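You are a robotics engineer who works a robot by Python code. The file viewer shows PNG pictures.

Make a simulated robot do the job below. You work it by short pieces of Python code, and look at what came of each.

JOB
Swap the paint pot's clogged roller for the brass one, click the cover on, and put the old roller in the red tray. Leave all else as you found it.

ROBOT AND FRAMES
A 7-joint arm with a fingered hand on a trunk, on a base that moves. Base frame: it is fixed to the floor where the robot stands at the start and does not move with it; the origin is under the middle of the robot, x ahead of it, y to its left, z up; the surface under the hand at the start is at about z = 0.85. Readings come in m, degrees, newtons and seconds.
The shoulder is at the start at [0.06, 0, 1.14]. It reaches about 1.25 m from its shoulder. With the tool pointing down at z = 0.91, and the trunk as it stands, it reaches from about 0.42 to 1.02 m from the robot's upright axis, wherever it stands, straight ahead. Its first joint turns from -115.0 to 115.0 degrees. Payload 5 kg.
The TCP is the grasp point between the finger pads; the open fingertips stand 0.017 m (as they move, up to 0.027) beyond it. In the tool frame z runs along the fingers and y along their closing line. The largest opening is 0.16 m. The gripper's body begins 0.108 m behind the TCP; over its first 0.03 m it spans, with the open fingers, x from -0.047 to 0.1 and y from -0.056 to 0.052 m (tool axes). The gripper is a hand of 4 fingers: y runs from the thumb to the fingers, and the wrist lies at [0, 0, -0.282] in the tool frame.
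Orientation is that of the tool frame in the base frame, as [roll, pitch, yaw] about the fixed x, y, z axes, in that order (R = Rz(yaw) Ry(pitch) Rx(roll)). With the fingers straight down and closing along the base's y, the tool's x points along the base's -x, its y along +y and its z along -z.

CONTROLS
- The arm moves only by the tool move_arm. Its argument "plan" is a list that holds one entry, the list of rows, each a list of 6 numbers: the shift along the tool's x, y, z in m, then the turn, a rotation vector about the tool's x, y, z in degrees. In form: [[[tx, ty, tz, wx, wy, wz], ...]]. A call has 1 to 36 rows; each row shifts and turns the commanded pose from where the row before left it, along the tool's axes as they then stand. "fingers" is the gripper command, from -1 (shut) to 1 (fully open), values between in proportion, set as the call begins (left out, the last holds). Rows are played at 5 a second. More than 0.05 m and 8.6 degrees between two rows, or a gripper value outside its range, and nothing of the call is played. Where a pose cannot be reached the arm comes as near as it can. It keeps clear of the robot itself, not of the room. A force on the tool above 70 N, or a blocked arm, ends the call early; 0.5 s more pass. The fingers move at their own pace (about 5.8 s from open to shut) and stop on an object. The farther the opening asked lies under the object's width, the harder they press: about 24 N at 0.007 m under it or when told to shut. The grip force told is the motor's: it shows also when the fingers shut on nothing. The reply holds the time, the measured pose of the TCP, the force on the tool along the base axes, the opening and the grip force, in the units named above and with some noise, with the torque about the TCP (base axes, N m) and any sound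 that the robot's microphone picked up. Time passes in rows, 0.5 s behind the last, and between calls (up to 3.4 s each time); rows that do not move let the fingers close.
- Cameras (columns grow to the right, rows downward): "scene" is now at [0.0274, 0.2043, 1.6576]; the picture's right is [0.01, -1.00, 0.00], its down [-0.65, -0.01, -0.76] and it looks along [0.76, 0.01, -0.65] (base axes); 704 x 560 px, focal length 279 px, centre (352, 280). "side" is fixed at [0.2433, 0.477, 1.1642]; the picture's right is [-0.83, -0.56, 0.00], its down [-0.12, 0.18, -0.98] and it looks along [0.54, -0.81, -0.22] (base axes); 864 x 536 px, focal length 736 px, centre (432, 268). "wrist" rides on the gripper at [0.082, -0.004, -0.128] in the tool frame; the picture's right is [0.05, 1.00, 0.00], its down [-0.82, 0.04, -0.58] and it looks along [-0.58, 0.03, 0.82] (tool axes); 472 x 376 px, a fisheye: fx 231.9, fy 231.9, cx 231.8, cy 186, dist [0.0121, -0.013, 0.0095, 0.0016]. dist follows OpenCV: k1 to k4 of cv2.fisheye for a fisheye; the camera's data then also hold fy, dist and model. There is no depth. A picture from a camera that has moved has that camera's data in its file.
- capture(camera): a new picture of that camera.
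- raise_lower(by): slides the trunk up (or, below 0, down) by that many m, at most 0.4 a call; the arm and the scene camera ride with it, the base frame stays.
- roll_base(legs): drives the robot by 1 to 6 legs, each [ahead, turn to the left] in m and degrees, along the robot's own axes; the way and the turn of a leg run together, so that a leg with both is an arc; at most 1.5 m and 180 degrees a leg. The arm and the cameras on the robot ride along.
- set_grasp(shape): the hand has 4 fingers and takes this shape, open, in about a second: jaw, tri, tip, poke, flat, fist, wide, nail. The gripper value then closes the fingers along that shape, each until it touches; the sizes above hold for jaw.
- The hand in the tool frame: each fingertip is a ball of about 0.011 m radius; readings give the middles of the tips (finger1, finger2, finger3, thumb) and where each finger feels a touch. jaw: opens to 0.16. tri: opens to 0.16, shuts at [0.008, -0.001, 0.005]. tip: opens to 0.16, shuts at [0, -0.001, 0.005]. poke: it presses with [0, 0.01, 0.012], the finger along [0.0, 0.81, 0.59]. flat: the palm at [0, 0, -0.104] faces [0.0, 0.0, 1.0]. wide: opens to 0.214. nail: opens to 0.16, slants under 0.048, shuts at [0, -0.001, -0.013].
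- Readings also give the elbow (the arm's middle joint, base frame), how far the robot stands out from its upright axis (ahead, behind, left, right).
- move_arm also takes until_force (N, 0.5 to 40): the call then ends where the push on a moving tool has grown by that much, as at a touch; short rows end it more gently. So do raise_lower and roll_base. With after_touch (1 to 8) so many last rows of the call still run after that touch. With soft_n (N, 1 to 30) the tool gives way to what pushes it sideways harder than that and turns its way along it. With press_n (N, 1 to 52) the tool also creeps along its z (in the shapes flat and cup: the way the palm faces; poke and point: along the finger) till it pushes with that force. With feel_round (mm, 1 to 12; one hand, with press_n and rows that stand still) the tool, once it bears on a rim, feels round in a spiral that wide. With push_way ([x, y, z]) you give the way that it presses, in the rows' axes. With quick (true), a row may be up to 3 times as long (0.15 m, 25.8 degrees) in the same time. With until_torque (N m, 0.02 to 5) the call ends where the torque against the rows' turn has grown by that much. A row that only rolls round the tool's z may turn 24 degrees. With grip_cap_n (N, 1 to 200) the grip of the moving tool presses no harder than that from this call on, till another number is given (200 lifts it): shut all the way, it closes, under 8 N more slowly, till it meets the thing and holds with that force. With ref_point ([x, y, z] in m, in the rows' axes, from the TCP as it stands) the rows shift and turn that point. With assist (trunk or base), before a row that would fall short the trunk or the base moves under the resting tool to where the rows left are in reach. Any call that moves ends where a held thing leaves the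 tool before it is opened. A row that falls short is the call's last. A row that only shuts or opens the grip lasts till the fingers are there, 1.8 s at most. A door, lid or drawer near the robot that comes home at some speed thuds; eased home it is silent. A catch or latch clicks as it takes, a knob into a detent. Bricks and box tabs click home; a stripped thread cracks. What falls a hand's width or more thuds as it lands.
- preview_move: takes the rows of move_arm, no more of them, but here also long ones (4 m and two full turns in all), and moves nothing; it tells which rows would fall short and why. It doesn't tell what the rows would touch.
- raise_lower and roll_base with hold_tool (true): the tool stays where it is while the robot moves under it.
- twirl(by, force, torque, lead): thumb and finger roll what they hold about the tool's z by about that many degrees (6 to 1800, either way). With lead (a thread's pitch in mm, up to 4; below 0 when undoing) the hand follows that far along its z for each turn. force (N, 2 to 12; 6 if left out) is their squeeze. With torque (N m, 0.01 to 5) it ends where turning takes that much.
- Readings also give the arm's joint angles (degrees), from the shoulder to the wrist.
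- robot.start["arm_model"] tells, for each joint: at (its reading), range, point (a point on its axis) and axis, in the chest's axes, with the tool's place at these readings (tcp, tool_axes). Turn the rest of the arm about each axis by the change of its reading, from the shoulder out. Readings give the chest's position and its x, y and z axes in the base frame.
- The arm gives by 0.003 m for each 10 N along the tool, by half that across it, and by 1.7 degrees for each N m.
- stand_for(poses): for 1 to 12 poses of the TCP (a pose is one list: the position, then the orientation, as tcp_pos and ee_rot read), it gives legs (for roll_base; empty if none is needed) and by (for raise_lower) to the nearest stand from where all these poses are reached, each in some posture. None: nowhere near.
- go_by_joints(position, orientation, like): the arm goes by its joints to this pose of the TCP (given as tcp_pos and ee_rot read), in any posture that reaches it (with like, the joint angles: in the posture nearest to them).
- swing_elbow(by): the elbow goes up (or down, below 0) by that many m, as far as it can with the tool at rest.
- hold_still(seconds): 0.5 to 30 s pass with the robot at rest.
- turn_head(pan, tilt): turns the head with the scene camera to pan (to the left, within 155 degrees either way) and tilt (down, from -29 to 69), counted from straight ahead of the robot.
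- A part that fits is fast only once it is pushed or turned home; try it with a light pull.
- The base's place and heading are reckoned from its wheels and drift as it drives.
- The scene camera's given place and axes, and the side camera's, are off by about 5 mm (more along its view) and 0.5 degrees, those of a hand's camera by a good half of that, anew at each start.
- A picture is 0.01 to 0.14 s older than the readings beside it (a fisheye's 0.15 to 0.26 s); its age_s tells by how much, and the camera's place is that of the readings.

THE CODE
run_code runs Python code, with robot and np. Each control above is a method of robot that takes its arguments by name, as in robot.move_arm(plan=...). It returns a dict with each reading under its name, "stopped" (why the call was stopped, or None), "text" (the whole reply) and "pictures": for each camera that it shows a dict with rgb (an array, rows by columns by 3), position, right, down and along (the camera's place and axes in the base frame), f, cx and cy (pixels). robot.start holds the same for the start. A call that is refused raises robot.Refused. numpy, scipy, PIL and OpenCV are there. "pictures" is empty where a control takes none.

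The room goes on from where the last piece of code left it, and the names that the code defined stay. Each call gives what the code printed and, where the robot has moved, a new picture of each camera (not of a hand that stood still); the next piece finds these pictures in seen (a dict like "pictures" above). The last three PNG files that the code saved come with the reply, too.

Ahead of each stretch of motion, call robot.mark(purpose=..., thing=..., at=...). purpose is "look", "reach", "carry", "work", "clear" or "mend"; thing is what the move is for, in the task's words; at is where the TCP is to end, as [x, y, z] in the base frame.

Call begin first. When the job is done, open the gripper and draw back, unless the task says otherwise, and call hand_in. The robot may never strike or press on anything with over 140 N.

Request:
begin()

```text
The code runs in /workdir/runs/start0.
time_s: 0.0
tcp_pos: [0.6191, -0.1547, 1.0625]
ee_rot: [180.0, 0.0, 180.0]
contact_force: [1.1, -0.3, 0.2]
wrist_torque: [-0.03, -0.04, 0.02]
width: 0.1599
gripper_force: 0.1
shape: jaw
fingertips: [[0.0292, 0.0902, 0.0076], [0.0008, 0.0899, 0.008], [-0.0298, 0.0902, 0.0072], [0.0004, -0.0927, 0.004]]
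joint angles: [37.1, 19.6, 25.9, 111.1, -10.7, 51.6, -95.8]
elbow: [0.2322, -0.1065, 1.6009]
trunk travel left (down, up): [-0.495, 0.495]
robot x, y, heading: [0.0006, -0.0009, -0.1]
stands out: [0.676, 0.31, 0.35, 0.35]
chest position: [-0.0002, -0.0013, 1.14]
chest axes: [[1.0, 0.0, -0.0001], [0.0, 1.0, 0.0], [0.0001, 0.0, 1.0]]
head pan, tilt: [0.7, 40.6]
at 0 s; pictures: scene, wrist, side
```

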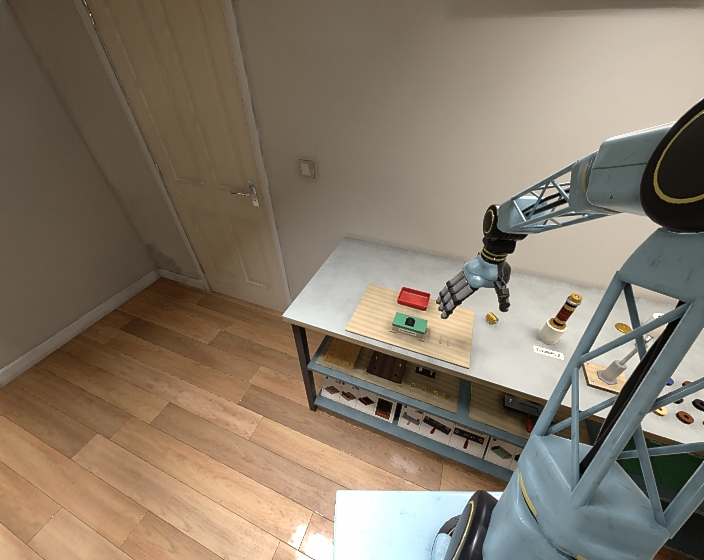

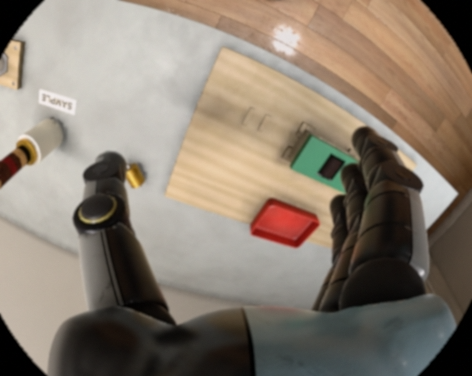

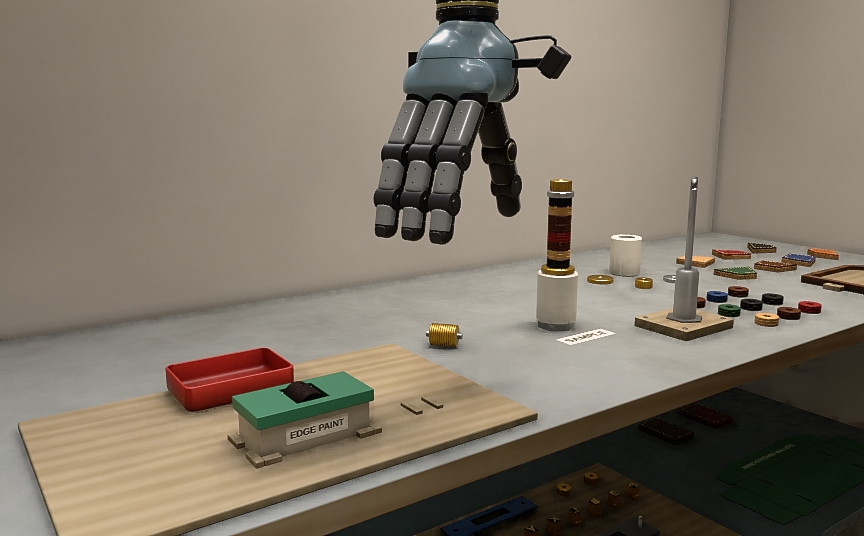

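```python
from PIL import Image
import cv2
P=robot.start['pictures']
print({k:{a:(b if a!='rgb' else b.shape) for a,b in v.items()} for k,v in P.items()})
print({k:v for k,v in robot.start.items() if k not in('pictures','text')})
def crop(p,box,s,name):
    im=Image.fromarray(np.asarray(p['rgb'] if isinstance(p,dict) else p).astype(np.uint8)).crop(box)
    im=im.resize((int(im.width*s),int(im.height*s)),Image.BICUBIC); im.save(name)
crop(P['side'],(200,340,420,490),6,'a.png')
crop(P['side'],(380,300,500,430),8,'b.png')
crop(P['scene'],(370,270,520,360),9,'c.png')
```

```text
{'scene': {'position': array([0.0274, 0.2043, 1.6576]), 'right': array([ 0.0126, -0.9999,  0.    ]), 'down': array([-0.6511, -0.0082, -0.7589]), 'along': array([ 0.7589,  0.0095, -0.6512]), 'f': 279.1, 'cx': 352.0, 'cy': 280.0, 'age_s': 0.087, 'rgb': (560, 704, 3)}, 'wrist': {'position': array([ 0.5382, -0.1591,  1.1893]), 'right': array([-0.0511,  0.9987,  0.001 ]), 'down': array([0.8153, 0.0411, 0.5775]), 'along': array([ 0.5767,  0.0304, -0.8164]), 'f': 231.9, 'cx': 231.8, 'cy': 186.0, 'fy': 231.9, 'dist': array([ 0.0121, -0.013 ,  0.0095,  0.0016]), 'model': 'fisheye', 'age_s': 0.174, 'rgb': (376, 472, 3)}, 'side': {'position': array([0.2433, 0.477 , 1.1642]), 'right': array([-0.8318, -0.5551,  0.    ]), 'down': array([-0.1199,  0.1797, -0.9764]), 'along': array([ 0.542 , -0.8121, -0.2161]), 'f': 736.3, 'cx': 432.0, 'cy': 268.0, 'age_s': 0.102, 'rgb': (536, 864, 3)}}
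{'stopped': None, 'time_s': 0.0, 'tcp_pos': [0.6191, -0.1547, 1.0625], 'ee_rot': [180.0, 0.0, 180.0], 'contact_force': [1.1, -0.3, 0.2], 'wrist_torque': [-0.03, -0.04, 0.02], 'width': 0.1599, 'gripper_force': 0.1, 'shape': 'jaw', 'fingertips': [[0.0292, 0.0902, 0.0076], [0.0008, 0.0899, 0.008], [-0.0298, 0.0902, 0.0072], [0.0004, -0.0927, 0.004]], 'joint angles': [37.1, 19.6, 25.9, 111.1, -10.7, 51.6, -95.8], 'elbow': [0.2322, -0.1065, 1.6009], 'trunk travel left (down, up)': [-0.495, 0.495], 'robot x, y, heading': [0.0006, -0.0009, -0.1], 'stands out': [0.676, 0.31, 0.35, 0.35], 'chest position': [-0.0002, -0.0013, 1.14], 'chest axes': [[1.0, 0.0, -0.0001], [0.0, 1.0, 0.0], [0.0001, 0.0, 1.0]], 'head pan, tilt': [0.7, 40.6], 'arm_model': {'at': [37.11, 19.64, 25.92, 111.1, -10.74, 51.6, -95.8], 'range': [[-112.0, 112.0], [-18.0, 155.0], [-147.0, 147.0], [2.0, 147.0], [-164.0, 164.0], [-115.0, 115.0], [-172.0, 172.0]], 'point': [[0.0599, 0.0, -0.0999], [0.0599, 0.0, 0.0001], [0.1, -0.0304, 0.1411], [0.2343, -0.1082, 0.4572], [0.3747, -0.1305, 0.3989], [0.619, -0.1552, 0.2043], [0.619, -0.1551, 0.1343]], 'axis': [[0.0001, 0.0, -1.0], [0.6033, 0.7975, 0.0], [0.268, -0.2028, 0.9419], [0.2143, 0.9656, 0.1469], [0.7798, -0.0786, -0.6211], [0.101, 0.9949, 0.0008], [0.0002, 0.0008, -1.0]], 'slides': [False, False, False, False, False, False, False], 'tcp': [0.6191, -0.1549, -0.0775], 'tool_axes': [[-1.0, -0.0002, -0.0002], [-0.0002, 1.0, 0.0008], [0.0002, 0.0008, -1.0]]}}
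at 0 s; pictures: a.png, b.png, c.png
```

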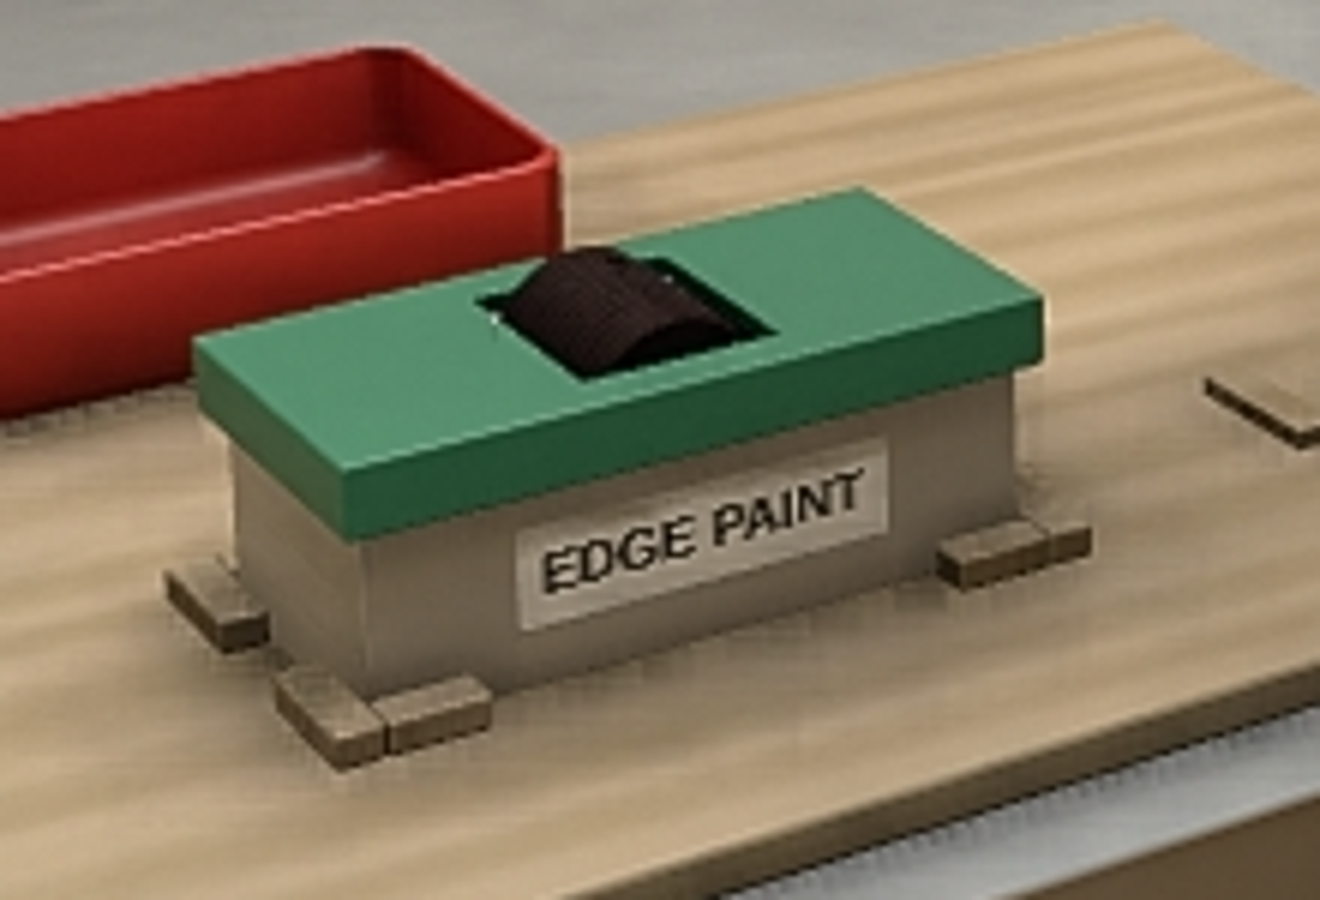

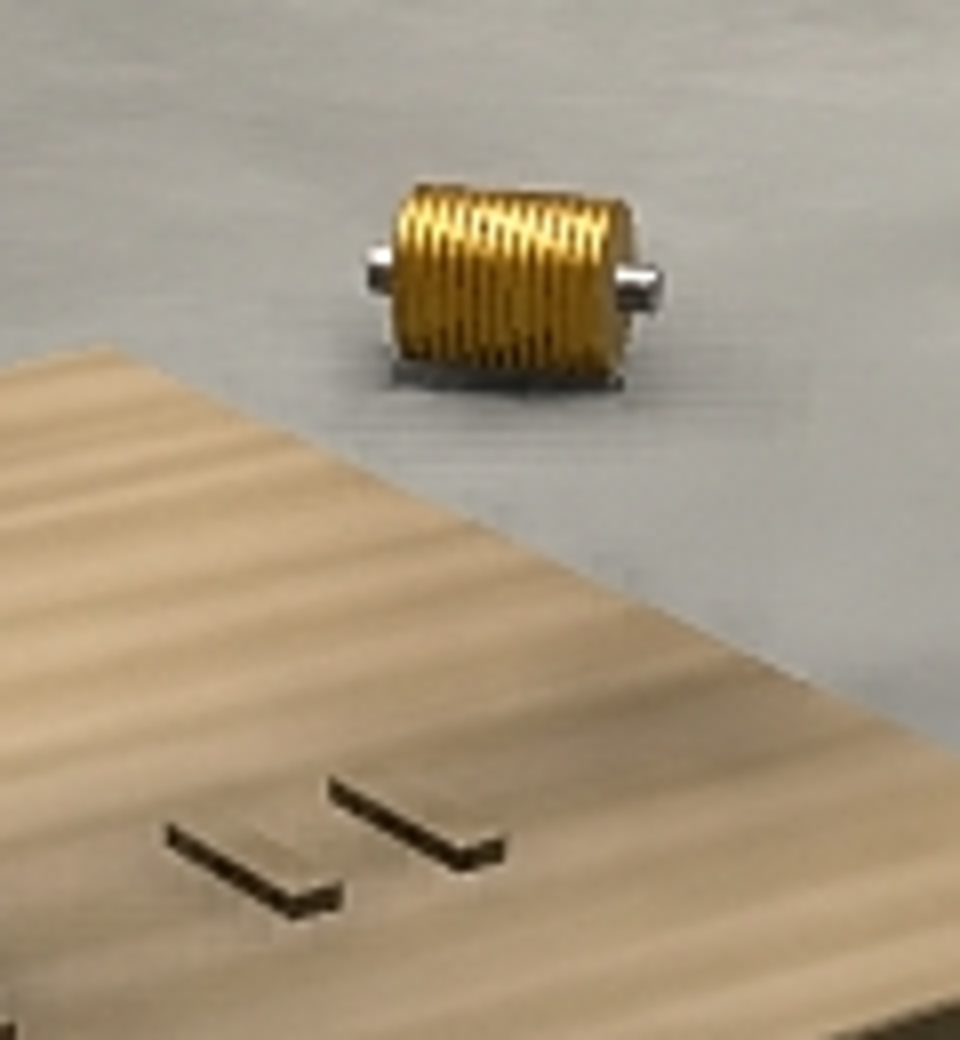

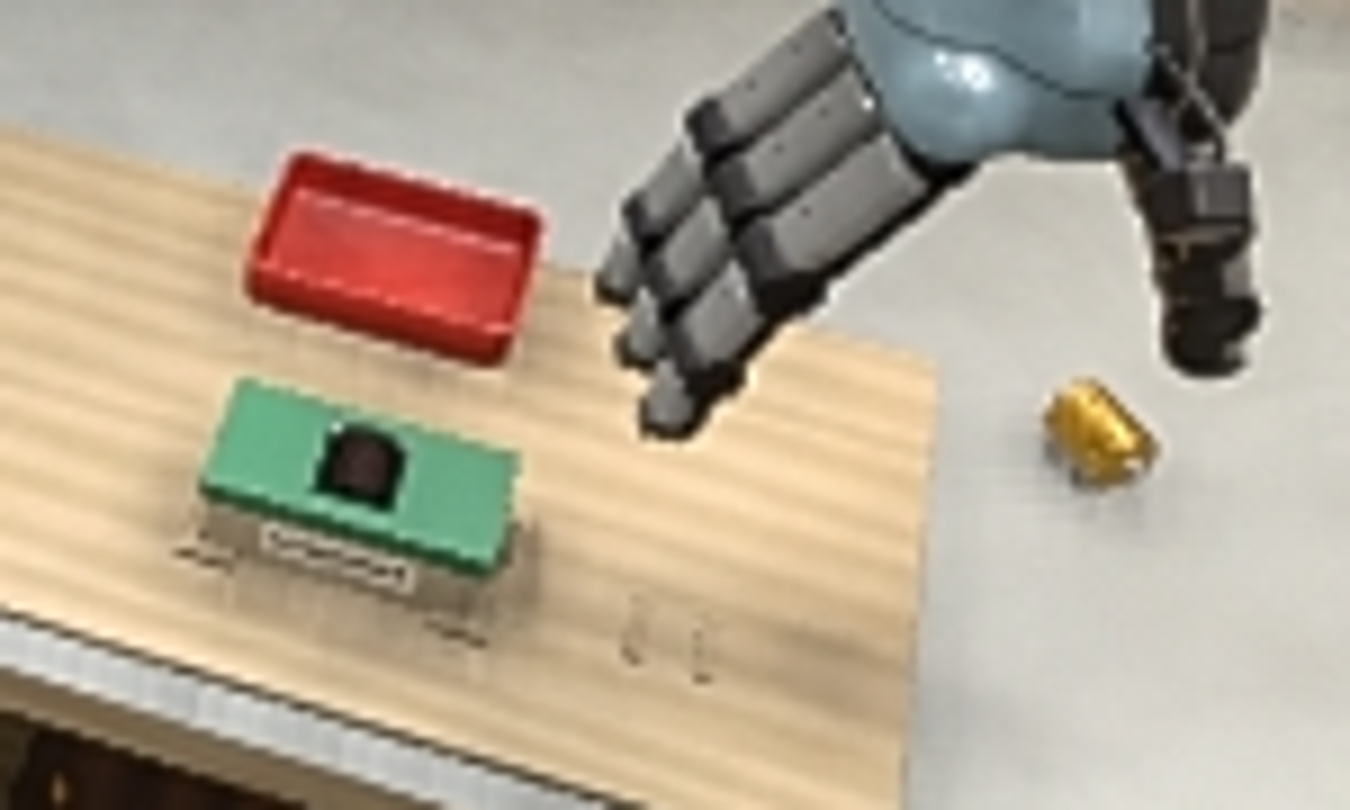

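```python
from scipy.spatial.transform import Rotation as Rot
from scipy.optimize import least_squares
np.set_printoptions(precision=4,suppress=True,linewidth=160)
def cap(cam,n=4):
    ims=[];p=None
    for i in range(n):
        r=robot.capture(camera=cam); p=r['pictures'][cam]; ims.append(np.asarray(p['rgb']).astype(float))
    p=dict(p); p['rgb']=np.clip(np.mean(ims,0)+.5,0,255).astype(np.uint8); return p
def Rc(p): return np.array([p['right'],p['down'],p['along']],float).T
def ray(p,uv):
    x=(uv[0]-p['cx'])/p['f']; y=(uv[1]-p['cy'])/p.get('fy',p['f'])
    if p.get('model')=='fisheye':
        td=np.hypot(x,y); t=td; k=p['dist']
        for i in range(20):
            t=td/(1+k[0]*t**2+k[1]*t**4+k[2]*t**6+k[3]*t**8)
        d=np.array([x/td*np.sin(t),y/td*np.sin(t),np.cos(t)])
    else: d=np.array([x,y,1.])
    d=Rc(p)@d; return np.array(p['position'],float),d/np.linalg.norm(d)
def proj(p,X):
    X=np.asarray(X,float); q=(X-np.array(p['position']))@Rc(p)
    if p.get('model')=='fisheye':
        r=np.hypot(q[...,0],q[...,1]); t=np.arctan2(r,q[...,2]); k=p['dist']
        td=t*(1+k[0]*t**2+k[1]*t**4+k[2]*t**6+k[3]*t**8)
        return np.stack([p['cx']+p['f']*td*q[...,0]/r,p['cy']+p['f']*td*q[...,1]/r],-1)
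    return np.stack([p['cx']+p['f']*q[...,0]/q[...,2],p['cy']+p['f']*q[...,1]/q[...,2]],-1)
def onz(p,uv,z):
    o,d=ray(p,uv); return o+d*(z-o[2])/d[2]
def tri(obs):
    A=np.zeros((3,3));b=np.zeros(3)
    for p,uv in obs:
        o,d=ray(p,uv); M=np.eye(3)-np.outer(d,d); A+=M;b+=M@o
    X=np.linalg.solve(A,b)
    return X,[np.round(proj(p,X)-np.array(uv),1) for p,uv in obs]
S0=cap('side',6);C0=cap('scene',6);W0=cap('wrist',6)
crop(W0,(220,90,380,260),7,'a.png')
crop(W0,(90,130,210,220),9,'b.png')
crop(S0,(150,330,450,490),5,'c.png')
```

```text
at 0 s; pictures: a.png, b.png, c.png
```

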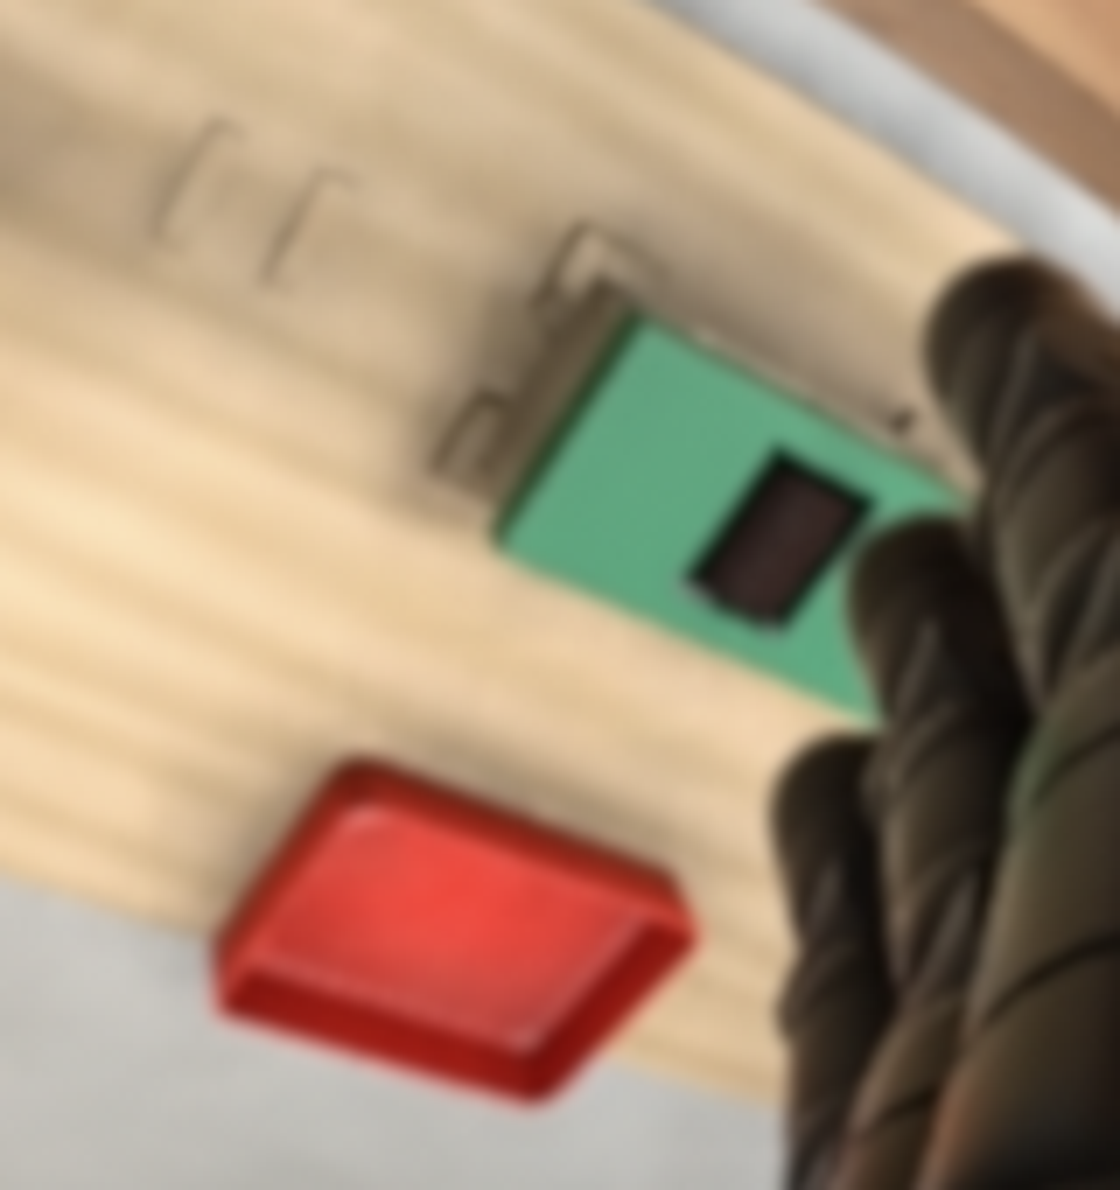

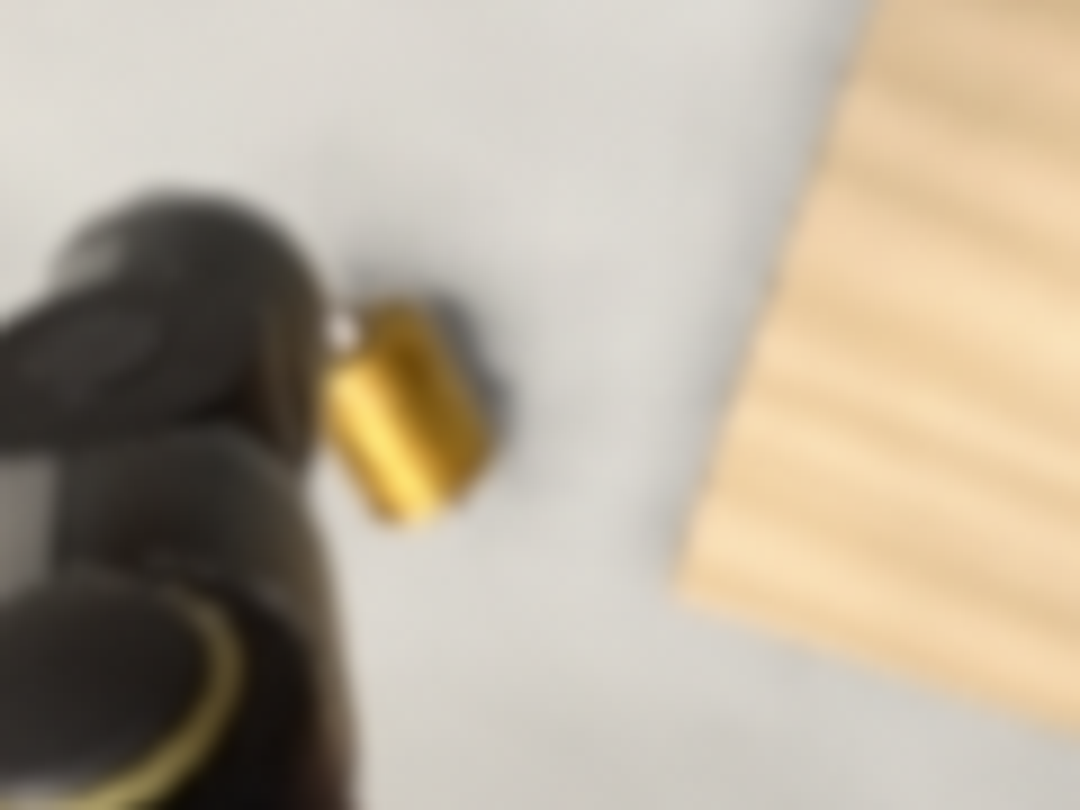

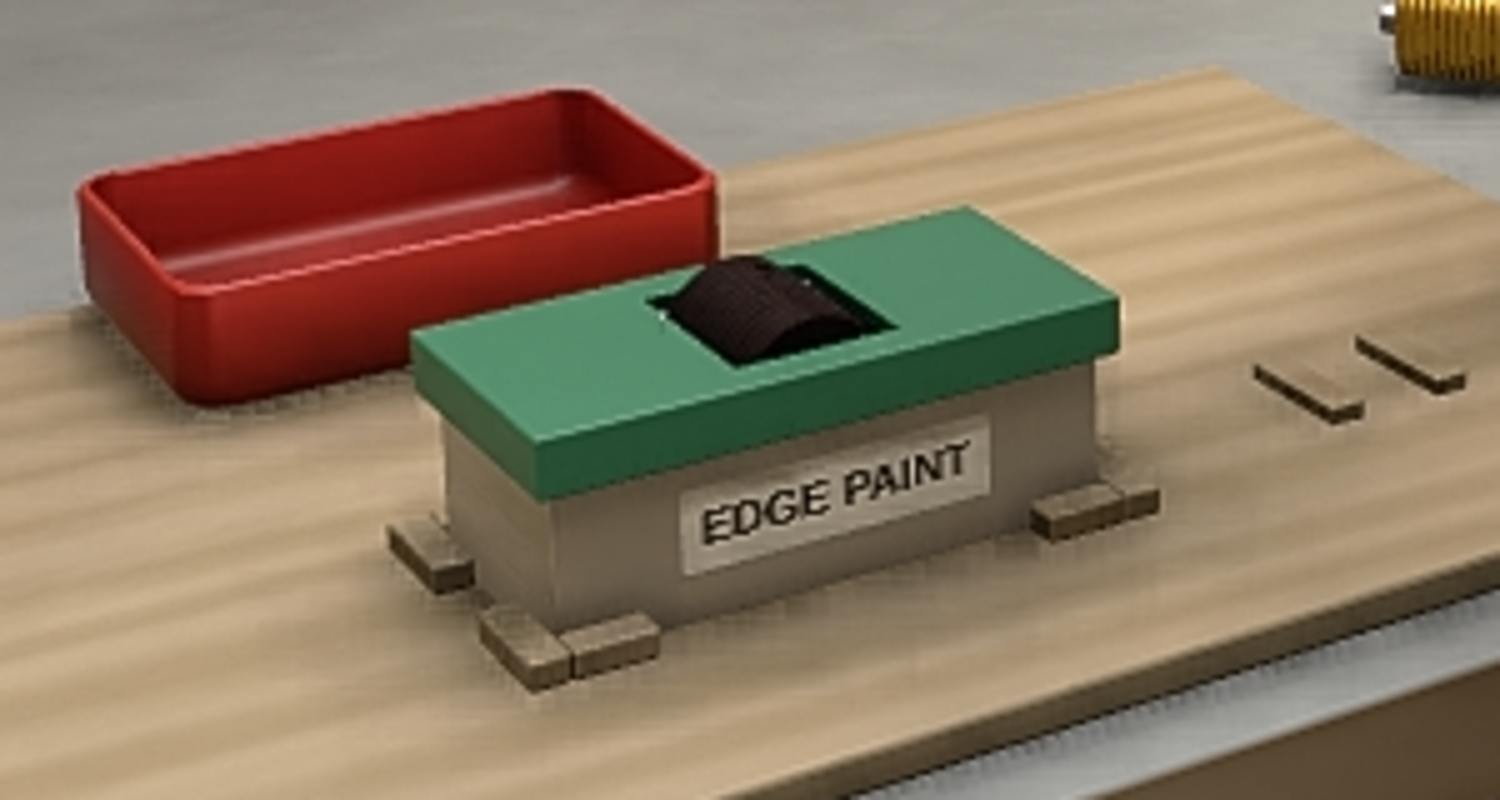

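```python
sa=lambda x,y:(200+x/6,340+y/6)
sb=lambda x,y:(380+x/8,300+y/8)
sc=lambda x,y:(150+x/5,330+y/5)
ca=lambda x,y:(370+x/9,270+y/9)
wa=lambda x,y:(220+x/7,90+y/7)
wb=lambda x,y:(90+x/9,130+y/9)
pts={
'cov far left':[(S0,sa(194,338)),(C0,ca(240,378))],
'cov near left':[(S0,sa(345,472)),(C0,ca(200,480))],
'cov near right':[(S0,sa(1043,296)),(C0,ca(494,560)),(W0,wa(645,315))],
'cov far right':[(S0,sa(860,186)),(C0,ca(522,455)),(W0,wa(503,545))],
'win near right':[(S0,sa(780,333)),(W0,wa(780,443))],
'win near left':[(S0,sa(583,381)),(W0,wa(877,500))],
'board far right':[(S0,sb(105,345)),(C0,ca(938,362)),(W0,wb(675,595))],
'board near right':[(S0,(537,412.5)),(C0,(470,366)),(W0,(223,46))],
'board far left':[(S0,(18,424)),(C0,(368,284))],
'brass':[(S0,sb(512,280)),(C0,ca(1100,433)),(W0,wb(410,412))],
'brass pin near':[(S0,sb(658,288)),(W0,wb(340,325))],
'strip1 near':[(S0,sb(295,905)),(W0,wa(352,183))],
'block':[(S0,sa(1091,528)),(W0,wa(585,225))],
}
for k,v in pts.items(): print(k,*tri(v))
for z in (0.895,0.9,0.905):
    Q=np.array([onz(S0,pts[k][0][1],z) for k in list(pts)[:4]])
    print(z,Q.mean(0),[ (round(np.linalg.norm(Q[i]-Q[(i+1)%4]),4), round(np.degrees(np.arctan2(*(Q[i]-Q[(i+1)%4])[1::-1])),1)) for i in range(4)])
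```

```text
cov far left [0.7382 0.0519 0.9019] [array([6.7, 3.9]), array([-0.9, -1.7])]
cov near left [0.6836 0.0731 0.9016] [array([6.7, 4. ]), array([-0.9, -1.7])]
cov near right [ 0.6498 -0.0395  0.8972] [array([3.8, 4.4]), array([-0.1, -2. ]), array([ 0.7, -1. ])]
cov far right [ 0.7041 -0.06    0.8978] [array([4.3, 4.3]), array([-0.3, -2.2]), array([ 0.6, -1.4])]
win near right [ 0.6767 -0.0037  0.9008] [array([1. , 0.8]), array([0.3, 0.7])]
win near left [0.6895 0.0255 0.8997] [array([1.6, 1.3]), array([0.4, 1.1])]
board far right [ 0.7996 -0.2693  0.8535] [array([2.3, 2.3]), array([-0.2, -2.1]), array([ 0.5, -2.2])]
board near right [ 0.543  -0.1716  0.8544] [array([2.9, 1.6]), array([-0.8, -1.1]), array([-0.8, -0.3])]
board far left [0.9317 0.1497 0.8646] [array([4.9, 2.2]), array([-0.7, -0.9])]
brass [ 0.7522 -0.3191  0.8602] [array([1.9, 2.1]), array([-0.6, -2. ]), array([-0.3, -2.3])]
brass pin near [ 0.7347 -0.3301  0.8623] [array([-0.9, -0.3]), array([-0.3, -0.7])]
strip1 near [ 0.6428 -0.0956  0.8584] [array([0.9, 0.4]), array([0.3, 0.6])]
block [ 0.6469 -0.0431  0.861 ] [array([1.2, 0.7]), array([0.3, 0.8])]
0.895 [ 0.7133 -0.0063  0.895 ] [(np.float64(0.062), np.float64(-21.3)), (np.float64(0.1187), np.float64(68.9)), (np.float64(0.0617), np.float64(158.9)), (np.float64(0.1185), np.float64(-111.3))]
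0.9 [0.7046 0.0027 0.9   ] [(np.float64(0.0609), np.float64(-21.3)), (np.float64(0.1165), np.float64(68.9)), (np.float64(0.0605), np.float64(158.9)), (np.float64(0.1163), np.float64(-111.3))]
0.905 [0.6959 0.0117 0.905 ] [(np.float64(0.0597), np.float64(-21.3)), (np.float64(0.1143), np.float64(68.9)), (np.float64(0.0594), np.float64(158.9)), (np.float64(0.1141), np.float64(-111.3))]
at 0 s; pictures: none, as the robot has not moved
```

```python
from PIL import ImageDraw
def pose(r): return np.array(r['tcp_pos'],float),Rot.from_euler('xyz',r['ee_rot'],degrees=True).as_matrix()
def tips(r):
    p,R=pose(r); return p+np.array(r['fingertips'])@R.T
def over(p,box,s,name,balls=(),lines=(),dots=(),rad=0.011,gamma=1.0,grid=0):
    a=(255*(np.asarray(p['rgb'])/255.)**gamma).astype(np.uint8)
    im=Image.fromarray(a).crop(box); im=im.resize((int(im.width*s),int(im.height*s)),Image.BICUBIC); d=ImageDraw.Draw(im)
    f=lambda X:[tuple(q) for q in (proj(p,X)-np.array(box[:2]))*s]
    for c in balls:
        v=c-np.array(p['position']); v/=np.linalg.norm(v); a=np.cross(v,[0.3,0.2,1]); a/=np.linalg.norm(a); b=np.cross(v,a)
        t=np.linspace(0,2*np.pi,40)[:,None]; d.line(f(c+rad*(np.cos(t)*a+np.sin(t)*b)),fill=(0,255,255))
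    for A,B in lines:
        d.line(f(np.linspace(A,B,12)),fill=(255,0,255))
    for X in dots:
        x,y=f(np.array([X]))[0]; d.ellipse([x-3,y-3,x+3,y+3],outline=(255,255,0))
    im.save(name)
r0=robot.start
over(S0,(360,160,540,260),7,'a.png',balls=tips(r0),gamma=.7)
over(C0,(425,275,525,330),12,'b.png',balls=tips(r0),gamma=.7)
over(W0,(60,100,420,260),4,'c.png',balls=tips(r0),gamma=.7)
print(robot.capture(camera='side')['text'])
```

```text
taken
at 0 s; pictures: a.png, b.png, c.png
```

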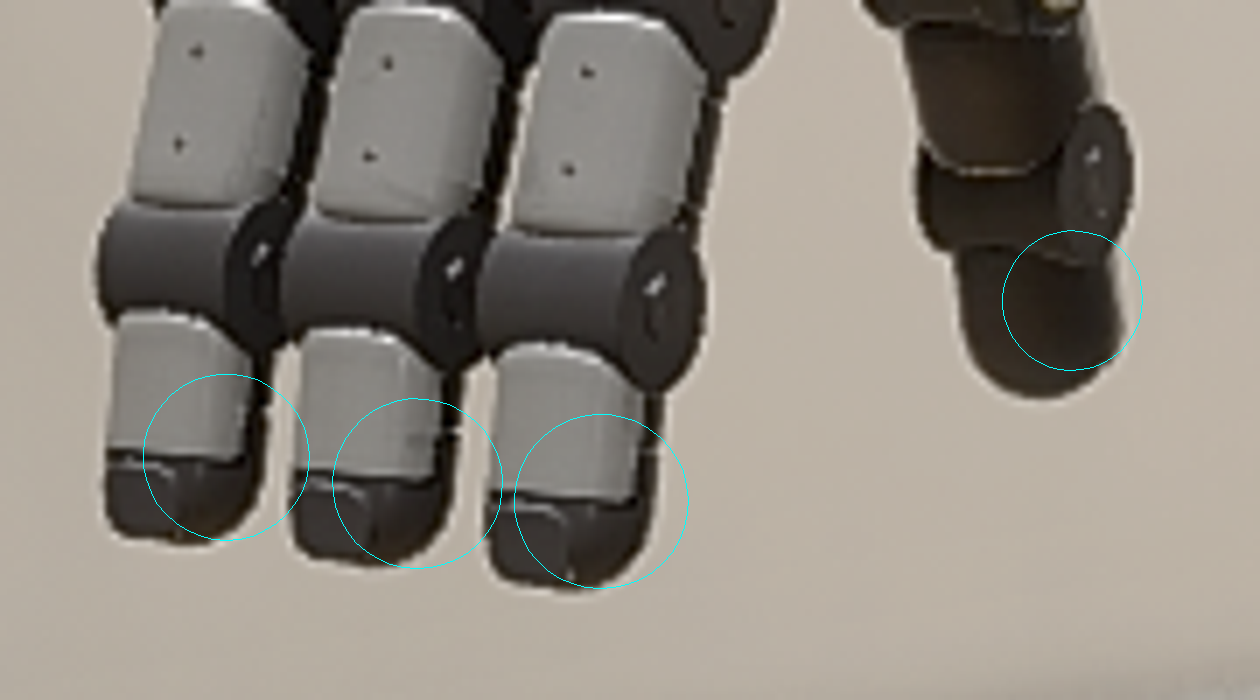

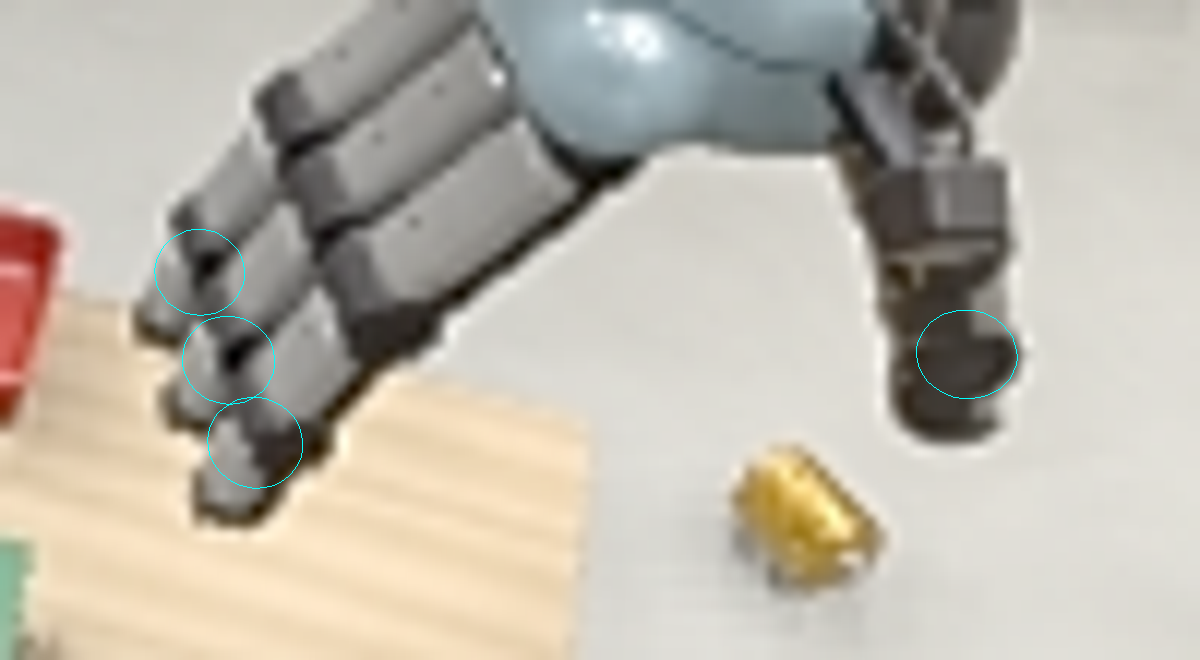

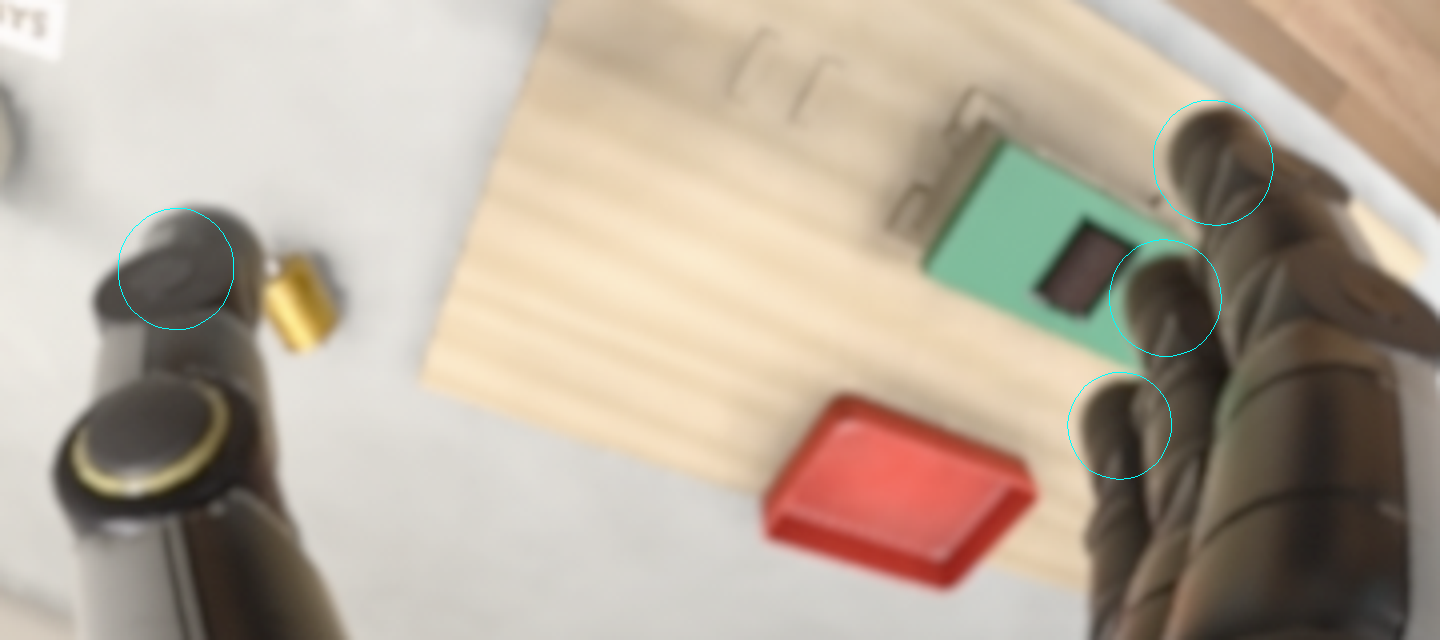

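```python
def kind(p): return 'wrist' if p.get('model')=='fisheye' else ('side' if p['f']>500 else 'scene')
def corr(p,c):
    q=dict(p); R=Rc(p); q['position']=np.array(p['position'])+R@c[:3]; R2=R@Rot.from_rotvec(c[3:6]).as_matrix()
    q['right'],q['down'],q['along']=R2.T; return q
IDX={'side':0,'scene':6,'wrist':12}
SIG=np.array([.004,.004,.007,.007,.007,.007]*2+[.0025,.0025,.004,.005,.005,.005])
T0=tips(r0)
known=[(S0,(360+572/7,160+508/7),T0[0],1.),(S0,(360+376/7,160+485/7),T0[1],1.),(S0,(360+187/7,160+465/7),T0[2],1.),(S0,(360+1040/7,160+320/7),T0[3],1.),
(C0,(425+235/12,275+485/12),T0[0],1.),(C0,(425+203/12,275+390/12),T0[1],1.),(C0,(425+175/12,275+305/12),T0[2],1.),(C0,(425+945/12,275+392/12),T0[3],1.),
(W0,(60+1222/4,100+162/4),T0[0],1.5),(W0,(60+1174/4,100+305/4),T0[1],1.5),(W0,(60+1128/4,100+427/4),T0[2],1.5),(W0,(60+200/4,100+272/4),T0[3],1.5)]
free={k:v for k,v in pts.items() if not k.startswith('cov') and not k.startswith('win')}
# structured: (picture, uv, function of model, sigma)
M0=dict(x=.70,y=0.,yaw=-.37,zt=.9,hw=.03,hl=.058,ww=.018,wl=.015,h=.0105)
def PF(m,a,b,z):
    c,s=np.cos(m['yaw']),np.sin(m['yaw']); return np.array([m['x']+c*a-s*b,m['y']+s*a+c*b,z])
cv_=lambda i,j:(lambda m:PF(m,i*m['hw'],j*m['hl'],m['zt']))
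cb_=lambda i,j:(lambda m:PF(m,i*m['hw'],j*m['hl'],m['zt']-m['h']))
wn_=lambda i,j:(lambda m:PF(m,i*m['ww'],j*m['wl'],m['zt']))
st=[]
for k,(i,j) in {'cov far left':(1,1),'cov near left':(-1,1),'cov near right':(-1,-1),'cov far right':(1,-1)}.items():
    for p,uv in pts[k]: st.append((p,uv,cv_(i,j),.5))
for k,(i,j) in {'win near right':(-1,-1),'win near left':(-1,1)}.items():
    for p,uv in pts[k]: st.append((p,uv,wn_(i,j),.6))
st+=[(S0,sa(472,300),wn_(1,1),.6),(S0,sa(667,256),wn_(1,-1),.6),(S0,sa(349,543),cb_(-1,1),.5),(S0,sa(1043,364),cb_(-1,-1),.5),(S0,sa(198,405),cb_(1,1),.5)]
def BA(verbose=True):
    global CAL,M,FP
    mk=list(M0); fk=list(free)
    x0=np.r_[np.zeros(18),[M0[k] for k in mk],np.concatenate([tri(free[k])[0] for k in fk])]
    def res(x):
        c=x[:18]; m=dict(zip(mk,x[18:18+len(mk)])); F=x[18+len(mk):].reshape(-1,3); out=[c/SIG]; cache={}
        def cc(p):
            if id(p) not in cache: cache[id(p)]=corr(p,c[IDX[kind(p)]:IDX[kind(p)]+6])
            return cache[id(p)]
        for p,uv,X,s in known: out.append((proj(cc(p),X)-uv)/s)
        for p,uv,f,s in st: out.append((proj(cc(p),f(m))-uv)/s)
        for k,X in zip(fk,F):
            for p,uv in free[k]: out.append((proj(cc(p),X)-uv)/.8)
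        return np.concatenate(out)
    sol=least_squares(res,x0,x_scale=.01,loss='soft_l1',f_scale=2); x=sol.x
    sd=np.sqrt(np.diag(np.linalg.pinv(sol.jac.T@sol.jac)))
    CAL=x[:18]; M=dict(zip(mk,x[18:18+len(mk)])); FP=dict(zip(fk,x[18+len(mk):].reshape(-1,3)))
    if verbose:
        print(CAL.reshape(3,6)); print({k:(round(float(M[k]),4),round(float(s),4)) for k,s in zip(mk,sd[18:])},np.degrees(M['yaw'])); print(FP); print('rms',np.sqrt(np.mean(sol.fun**2)),np.abs(sol.fun).max())
    return sol
def K(p): return corr(p,CAL[IDX[kind(p)]:IDX[kind(p)]+6])
sol=BA()
def Rdown(ydeg):
    a=np.radians(ydeg); y=np.array([np.cos(a),np.sin(a),0]); z=np.array([0,0,-1.]); return np.array([np.cross(y,z),y,z]).T
def rows_from(p,R,poses):
    rows=[]
    for q,Q in poses:
        rows.append([float(v) for v in np.r_[R.T@(q-p),np.degrees(Rot.from_matrix(R.T@Q).as_rotvec())]]); p,R=q,Q
    return rows
def bez(ctrl,t):
    c=np.array(ctrl,float)
    while len(c)>1: c=c[:-1]*(1-t)+c[1:]*t
    return c[0]
def path(p,R,ctrl,Q,n,turn=(0,1)):
    rv=Rot.from_matrix(R.T@Q).as_rotvec(); out=[]
    ts=np.linspace(0,1,200); B=np.array([bez([p]+list(ctrl),t) for t in ts]); L=np.r_[0,np.cumsum(np.linalg.norm(np.diff(B,axis=0),axis=1))]+ts*1e-9
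    ss=lambda u:u*u*(3-2*u)
    for i in range(1,n+1):
        u=i/n; t=np.interp(ss(u)*L[-1],L,ts); w=ss(np.clip((u-turn[0])/(turn[1]-turn[0]),0,1))
        out.append((bez([p]+list(ctrl),t),R@Rot.from_rotvec(rv*w).as_matrix()))
    return rows_from(p,R,out)
p,R=pose(r0)
Rcov=Rdown(np.degrees(M['yaw'])+180)
tgt=PF(M,0,0,M['zt']+.06)
rows=path(p,R,[tgt+[0,0,.08],tgt],Rcov,16)
print(np.abs(rows).max(0)); print(robot.preview_move(plan=[rows])['text'])
```

```text
[[ 0.005   0.0007  0.0037  0.0027  0.0001 -0.0071]
 [ 0.0017 -0.0024 -0.0003  0.0087  0.0035  0.0027]
 [-0.0028 -0.0001 -0.0031  0.0018 -0.0042  0.0045]]
{'x': (0.6981, 0.0012), 'y': (-0.0004, 0.001), 'yaw': (-0.3625, 0.0065), 'zt': (0.9015, 0.0012), 'hw': (0.0296, 0.0004), 'hl': (0.058, 0.0004), 'ww': (0.0193, 0.0005), 'wl': (0.0165, 0.0003), 'h': (0.0112, 0.0004)} -20.769835617068196
{'board far right': array([ 0.8003, -0.2753,  0.8571]), 'board near right': array([ 0.5413, -0.1738,  0.8592]), 'board far left': array([0.9492, 0.1378, 0.8572]), 'brass': array([ 0.7514, -0.3232,  0.8649]), 'brass pin near': array([ 0.7306, -0.3347,  0.8645]), 'strip1 near': array([ 0.6396, -0.1   ,  0.8603]), 'block': array([ 0.6438, -0.0476,  0.8627])}
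rms 0.6054246536876221 1.7723055213620853
[0.0163 0.0131 0.0132 0.     0.     6.4565]
every row is in reach
fingertips at the last pose, as now bent (base frame): [[0.603, 0.003, 0.954], [0.614, 0.031, 0.954], [0.625, 0.059, 0.954], [0.784, -0.033, 0.957]]
at 0 s; pictures: scene, wrist, side
```

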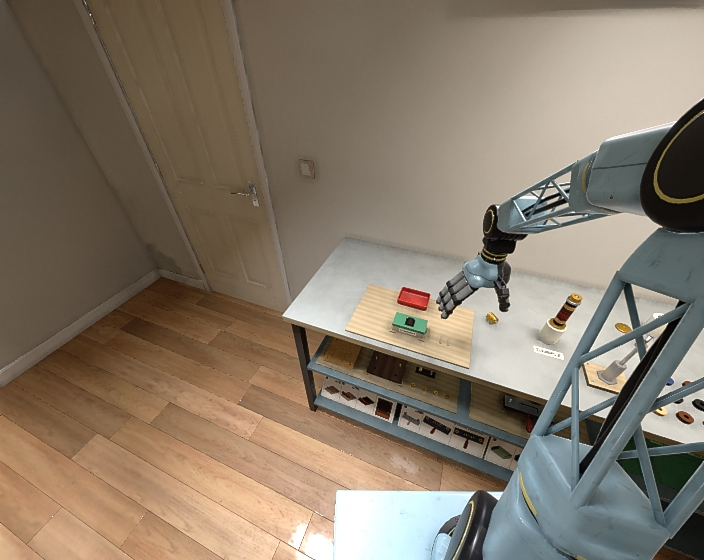

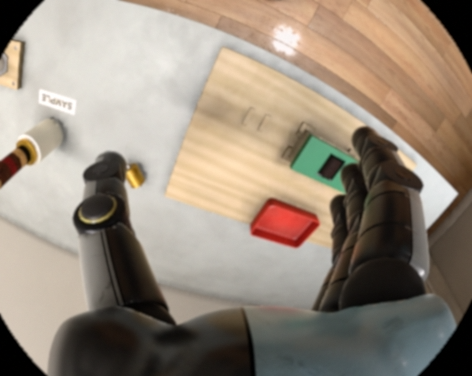

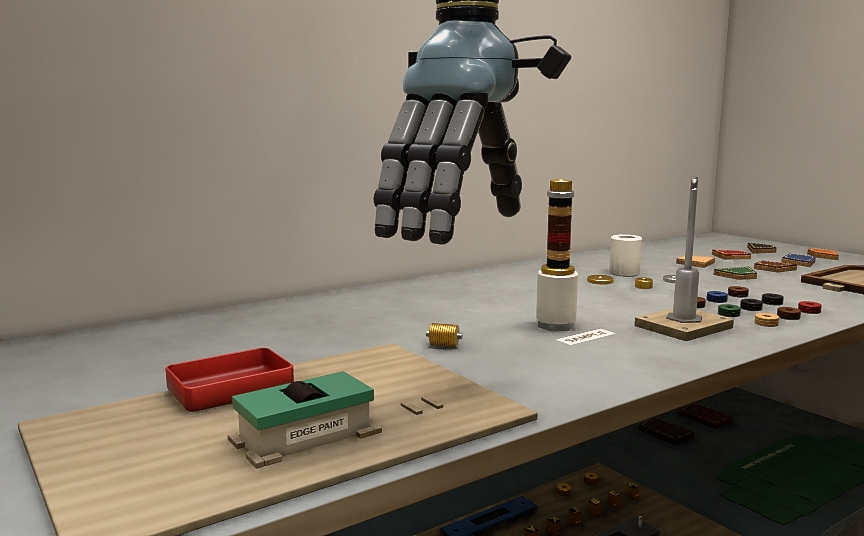

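```python
LOG=[]
def show(r):
    print(r['text'])
def mv(rows,quiet=False,**kw):
    global last
    r=robot.move_arm(plan=[rows],**kw); last=r; LOG.append(r)
    if not quiet: show(r)
    return r
def op(w): return float(w/0.08-1)
tgt=PF(M,0,0,M['zt']+.055)
robot.mark(purpose='reach',thing="paint pot's cover",at=[float(v) for v in PF(M,0,0,M['zt']+.01)])
rows=path(p,R,[tgt+[0,0,.08],tgt],Rcov,16)
r1=mv(rows,fingers=op(.08))
S1=cap('side');W1=cap('wrist');C1=cap('scene')
def covlines(m):
    c=[(1,1),(-1,1),(-1,-1),(1,-1)]
    return [(cv_(*c[i])(m),cv_(*c[(i+1)%4])(m)) for i in range(4)]+[(wn_(*c[i])(m),wn_(*c[(i+1)%4])(m)) for i in range(4)]
over(K(W1),(140,60,330,240),6,'a.png',lines=covlines(M),balls=tips(r1))
over(K(S1),(200,270,420,490),5,'b.png',lines=covlines(M),balls=tips(r1),gamma=.7)
print(tgt)
```

```text
time_s: 3.8
tcp_pos: [0.6991, -0.0002, 0.9571]
ee_rot: [-180.0, 0.1, -110.5]
contact_force: [-0.6, 0.3, 0.4]
wrist_torque: [0.04, -0.04, -0.02]
width: 0.0791
gripper_force: 0.1
shape: jaw
fingertips: [[0.03, 0.0499, 0.0058], [-0.0006, 0.0493, 0.0064], [-0.0302, 0.05, 0.0064], [-0.0002, -0.0524, 0.0046]]
joint angles: [28.6, 36.3, 37.7, 106.3, -29.3, 47.4, -135.2]
elbow: [0.3575, -0.1303, 1.5203]
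joints allow a turn about the tool's z of: [360.0, -60.0]
trunk travel left (down, up): [-0.495, 0.495]
robot x, y, heading: [0.0006, -0.0009, -0.1]
stands out: [0.791, 0.31, 0.35, 0.35]
chest position: [-0.0003, -0.0013, 1.14]
chest axes: [[1.0, 0.0, 0.0], [0.0, 1.0, 0.0], [0.0, 0.0, 1.0]]
head pan, tilt: [0.7, 40.6]
[ 0.6981 -0.0004  0.9565]
at 4 s; pictures: scene, wrist, side, a.png, b.png
```

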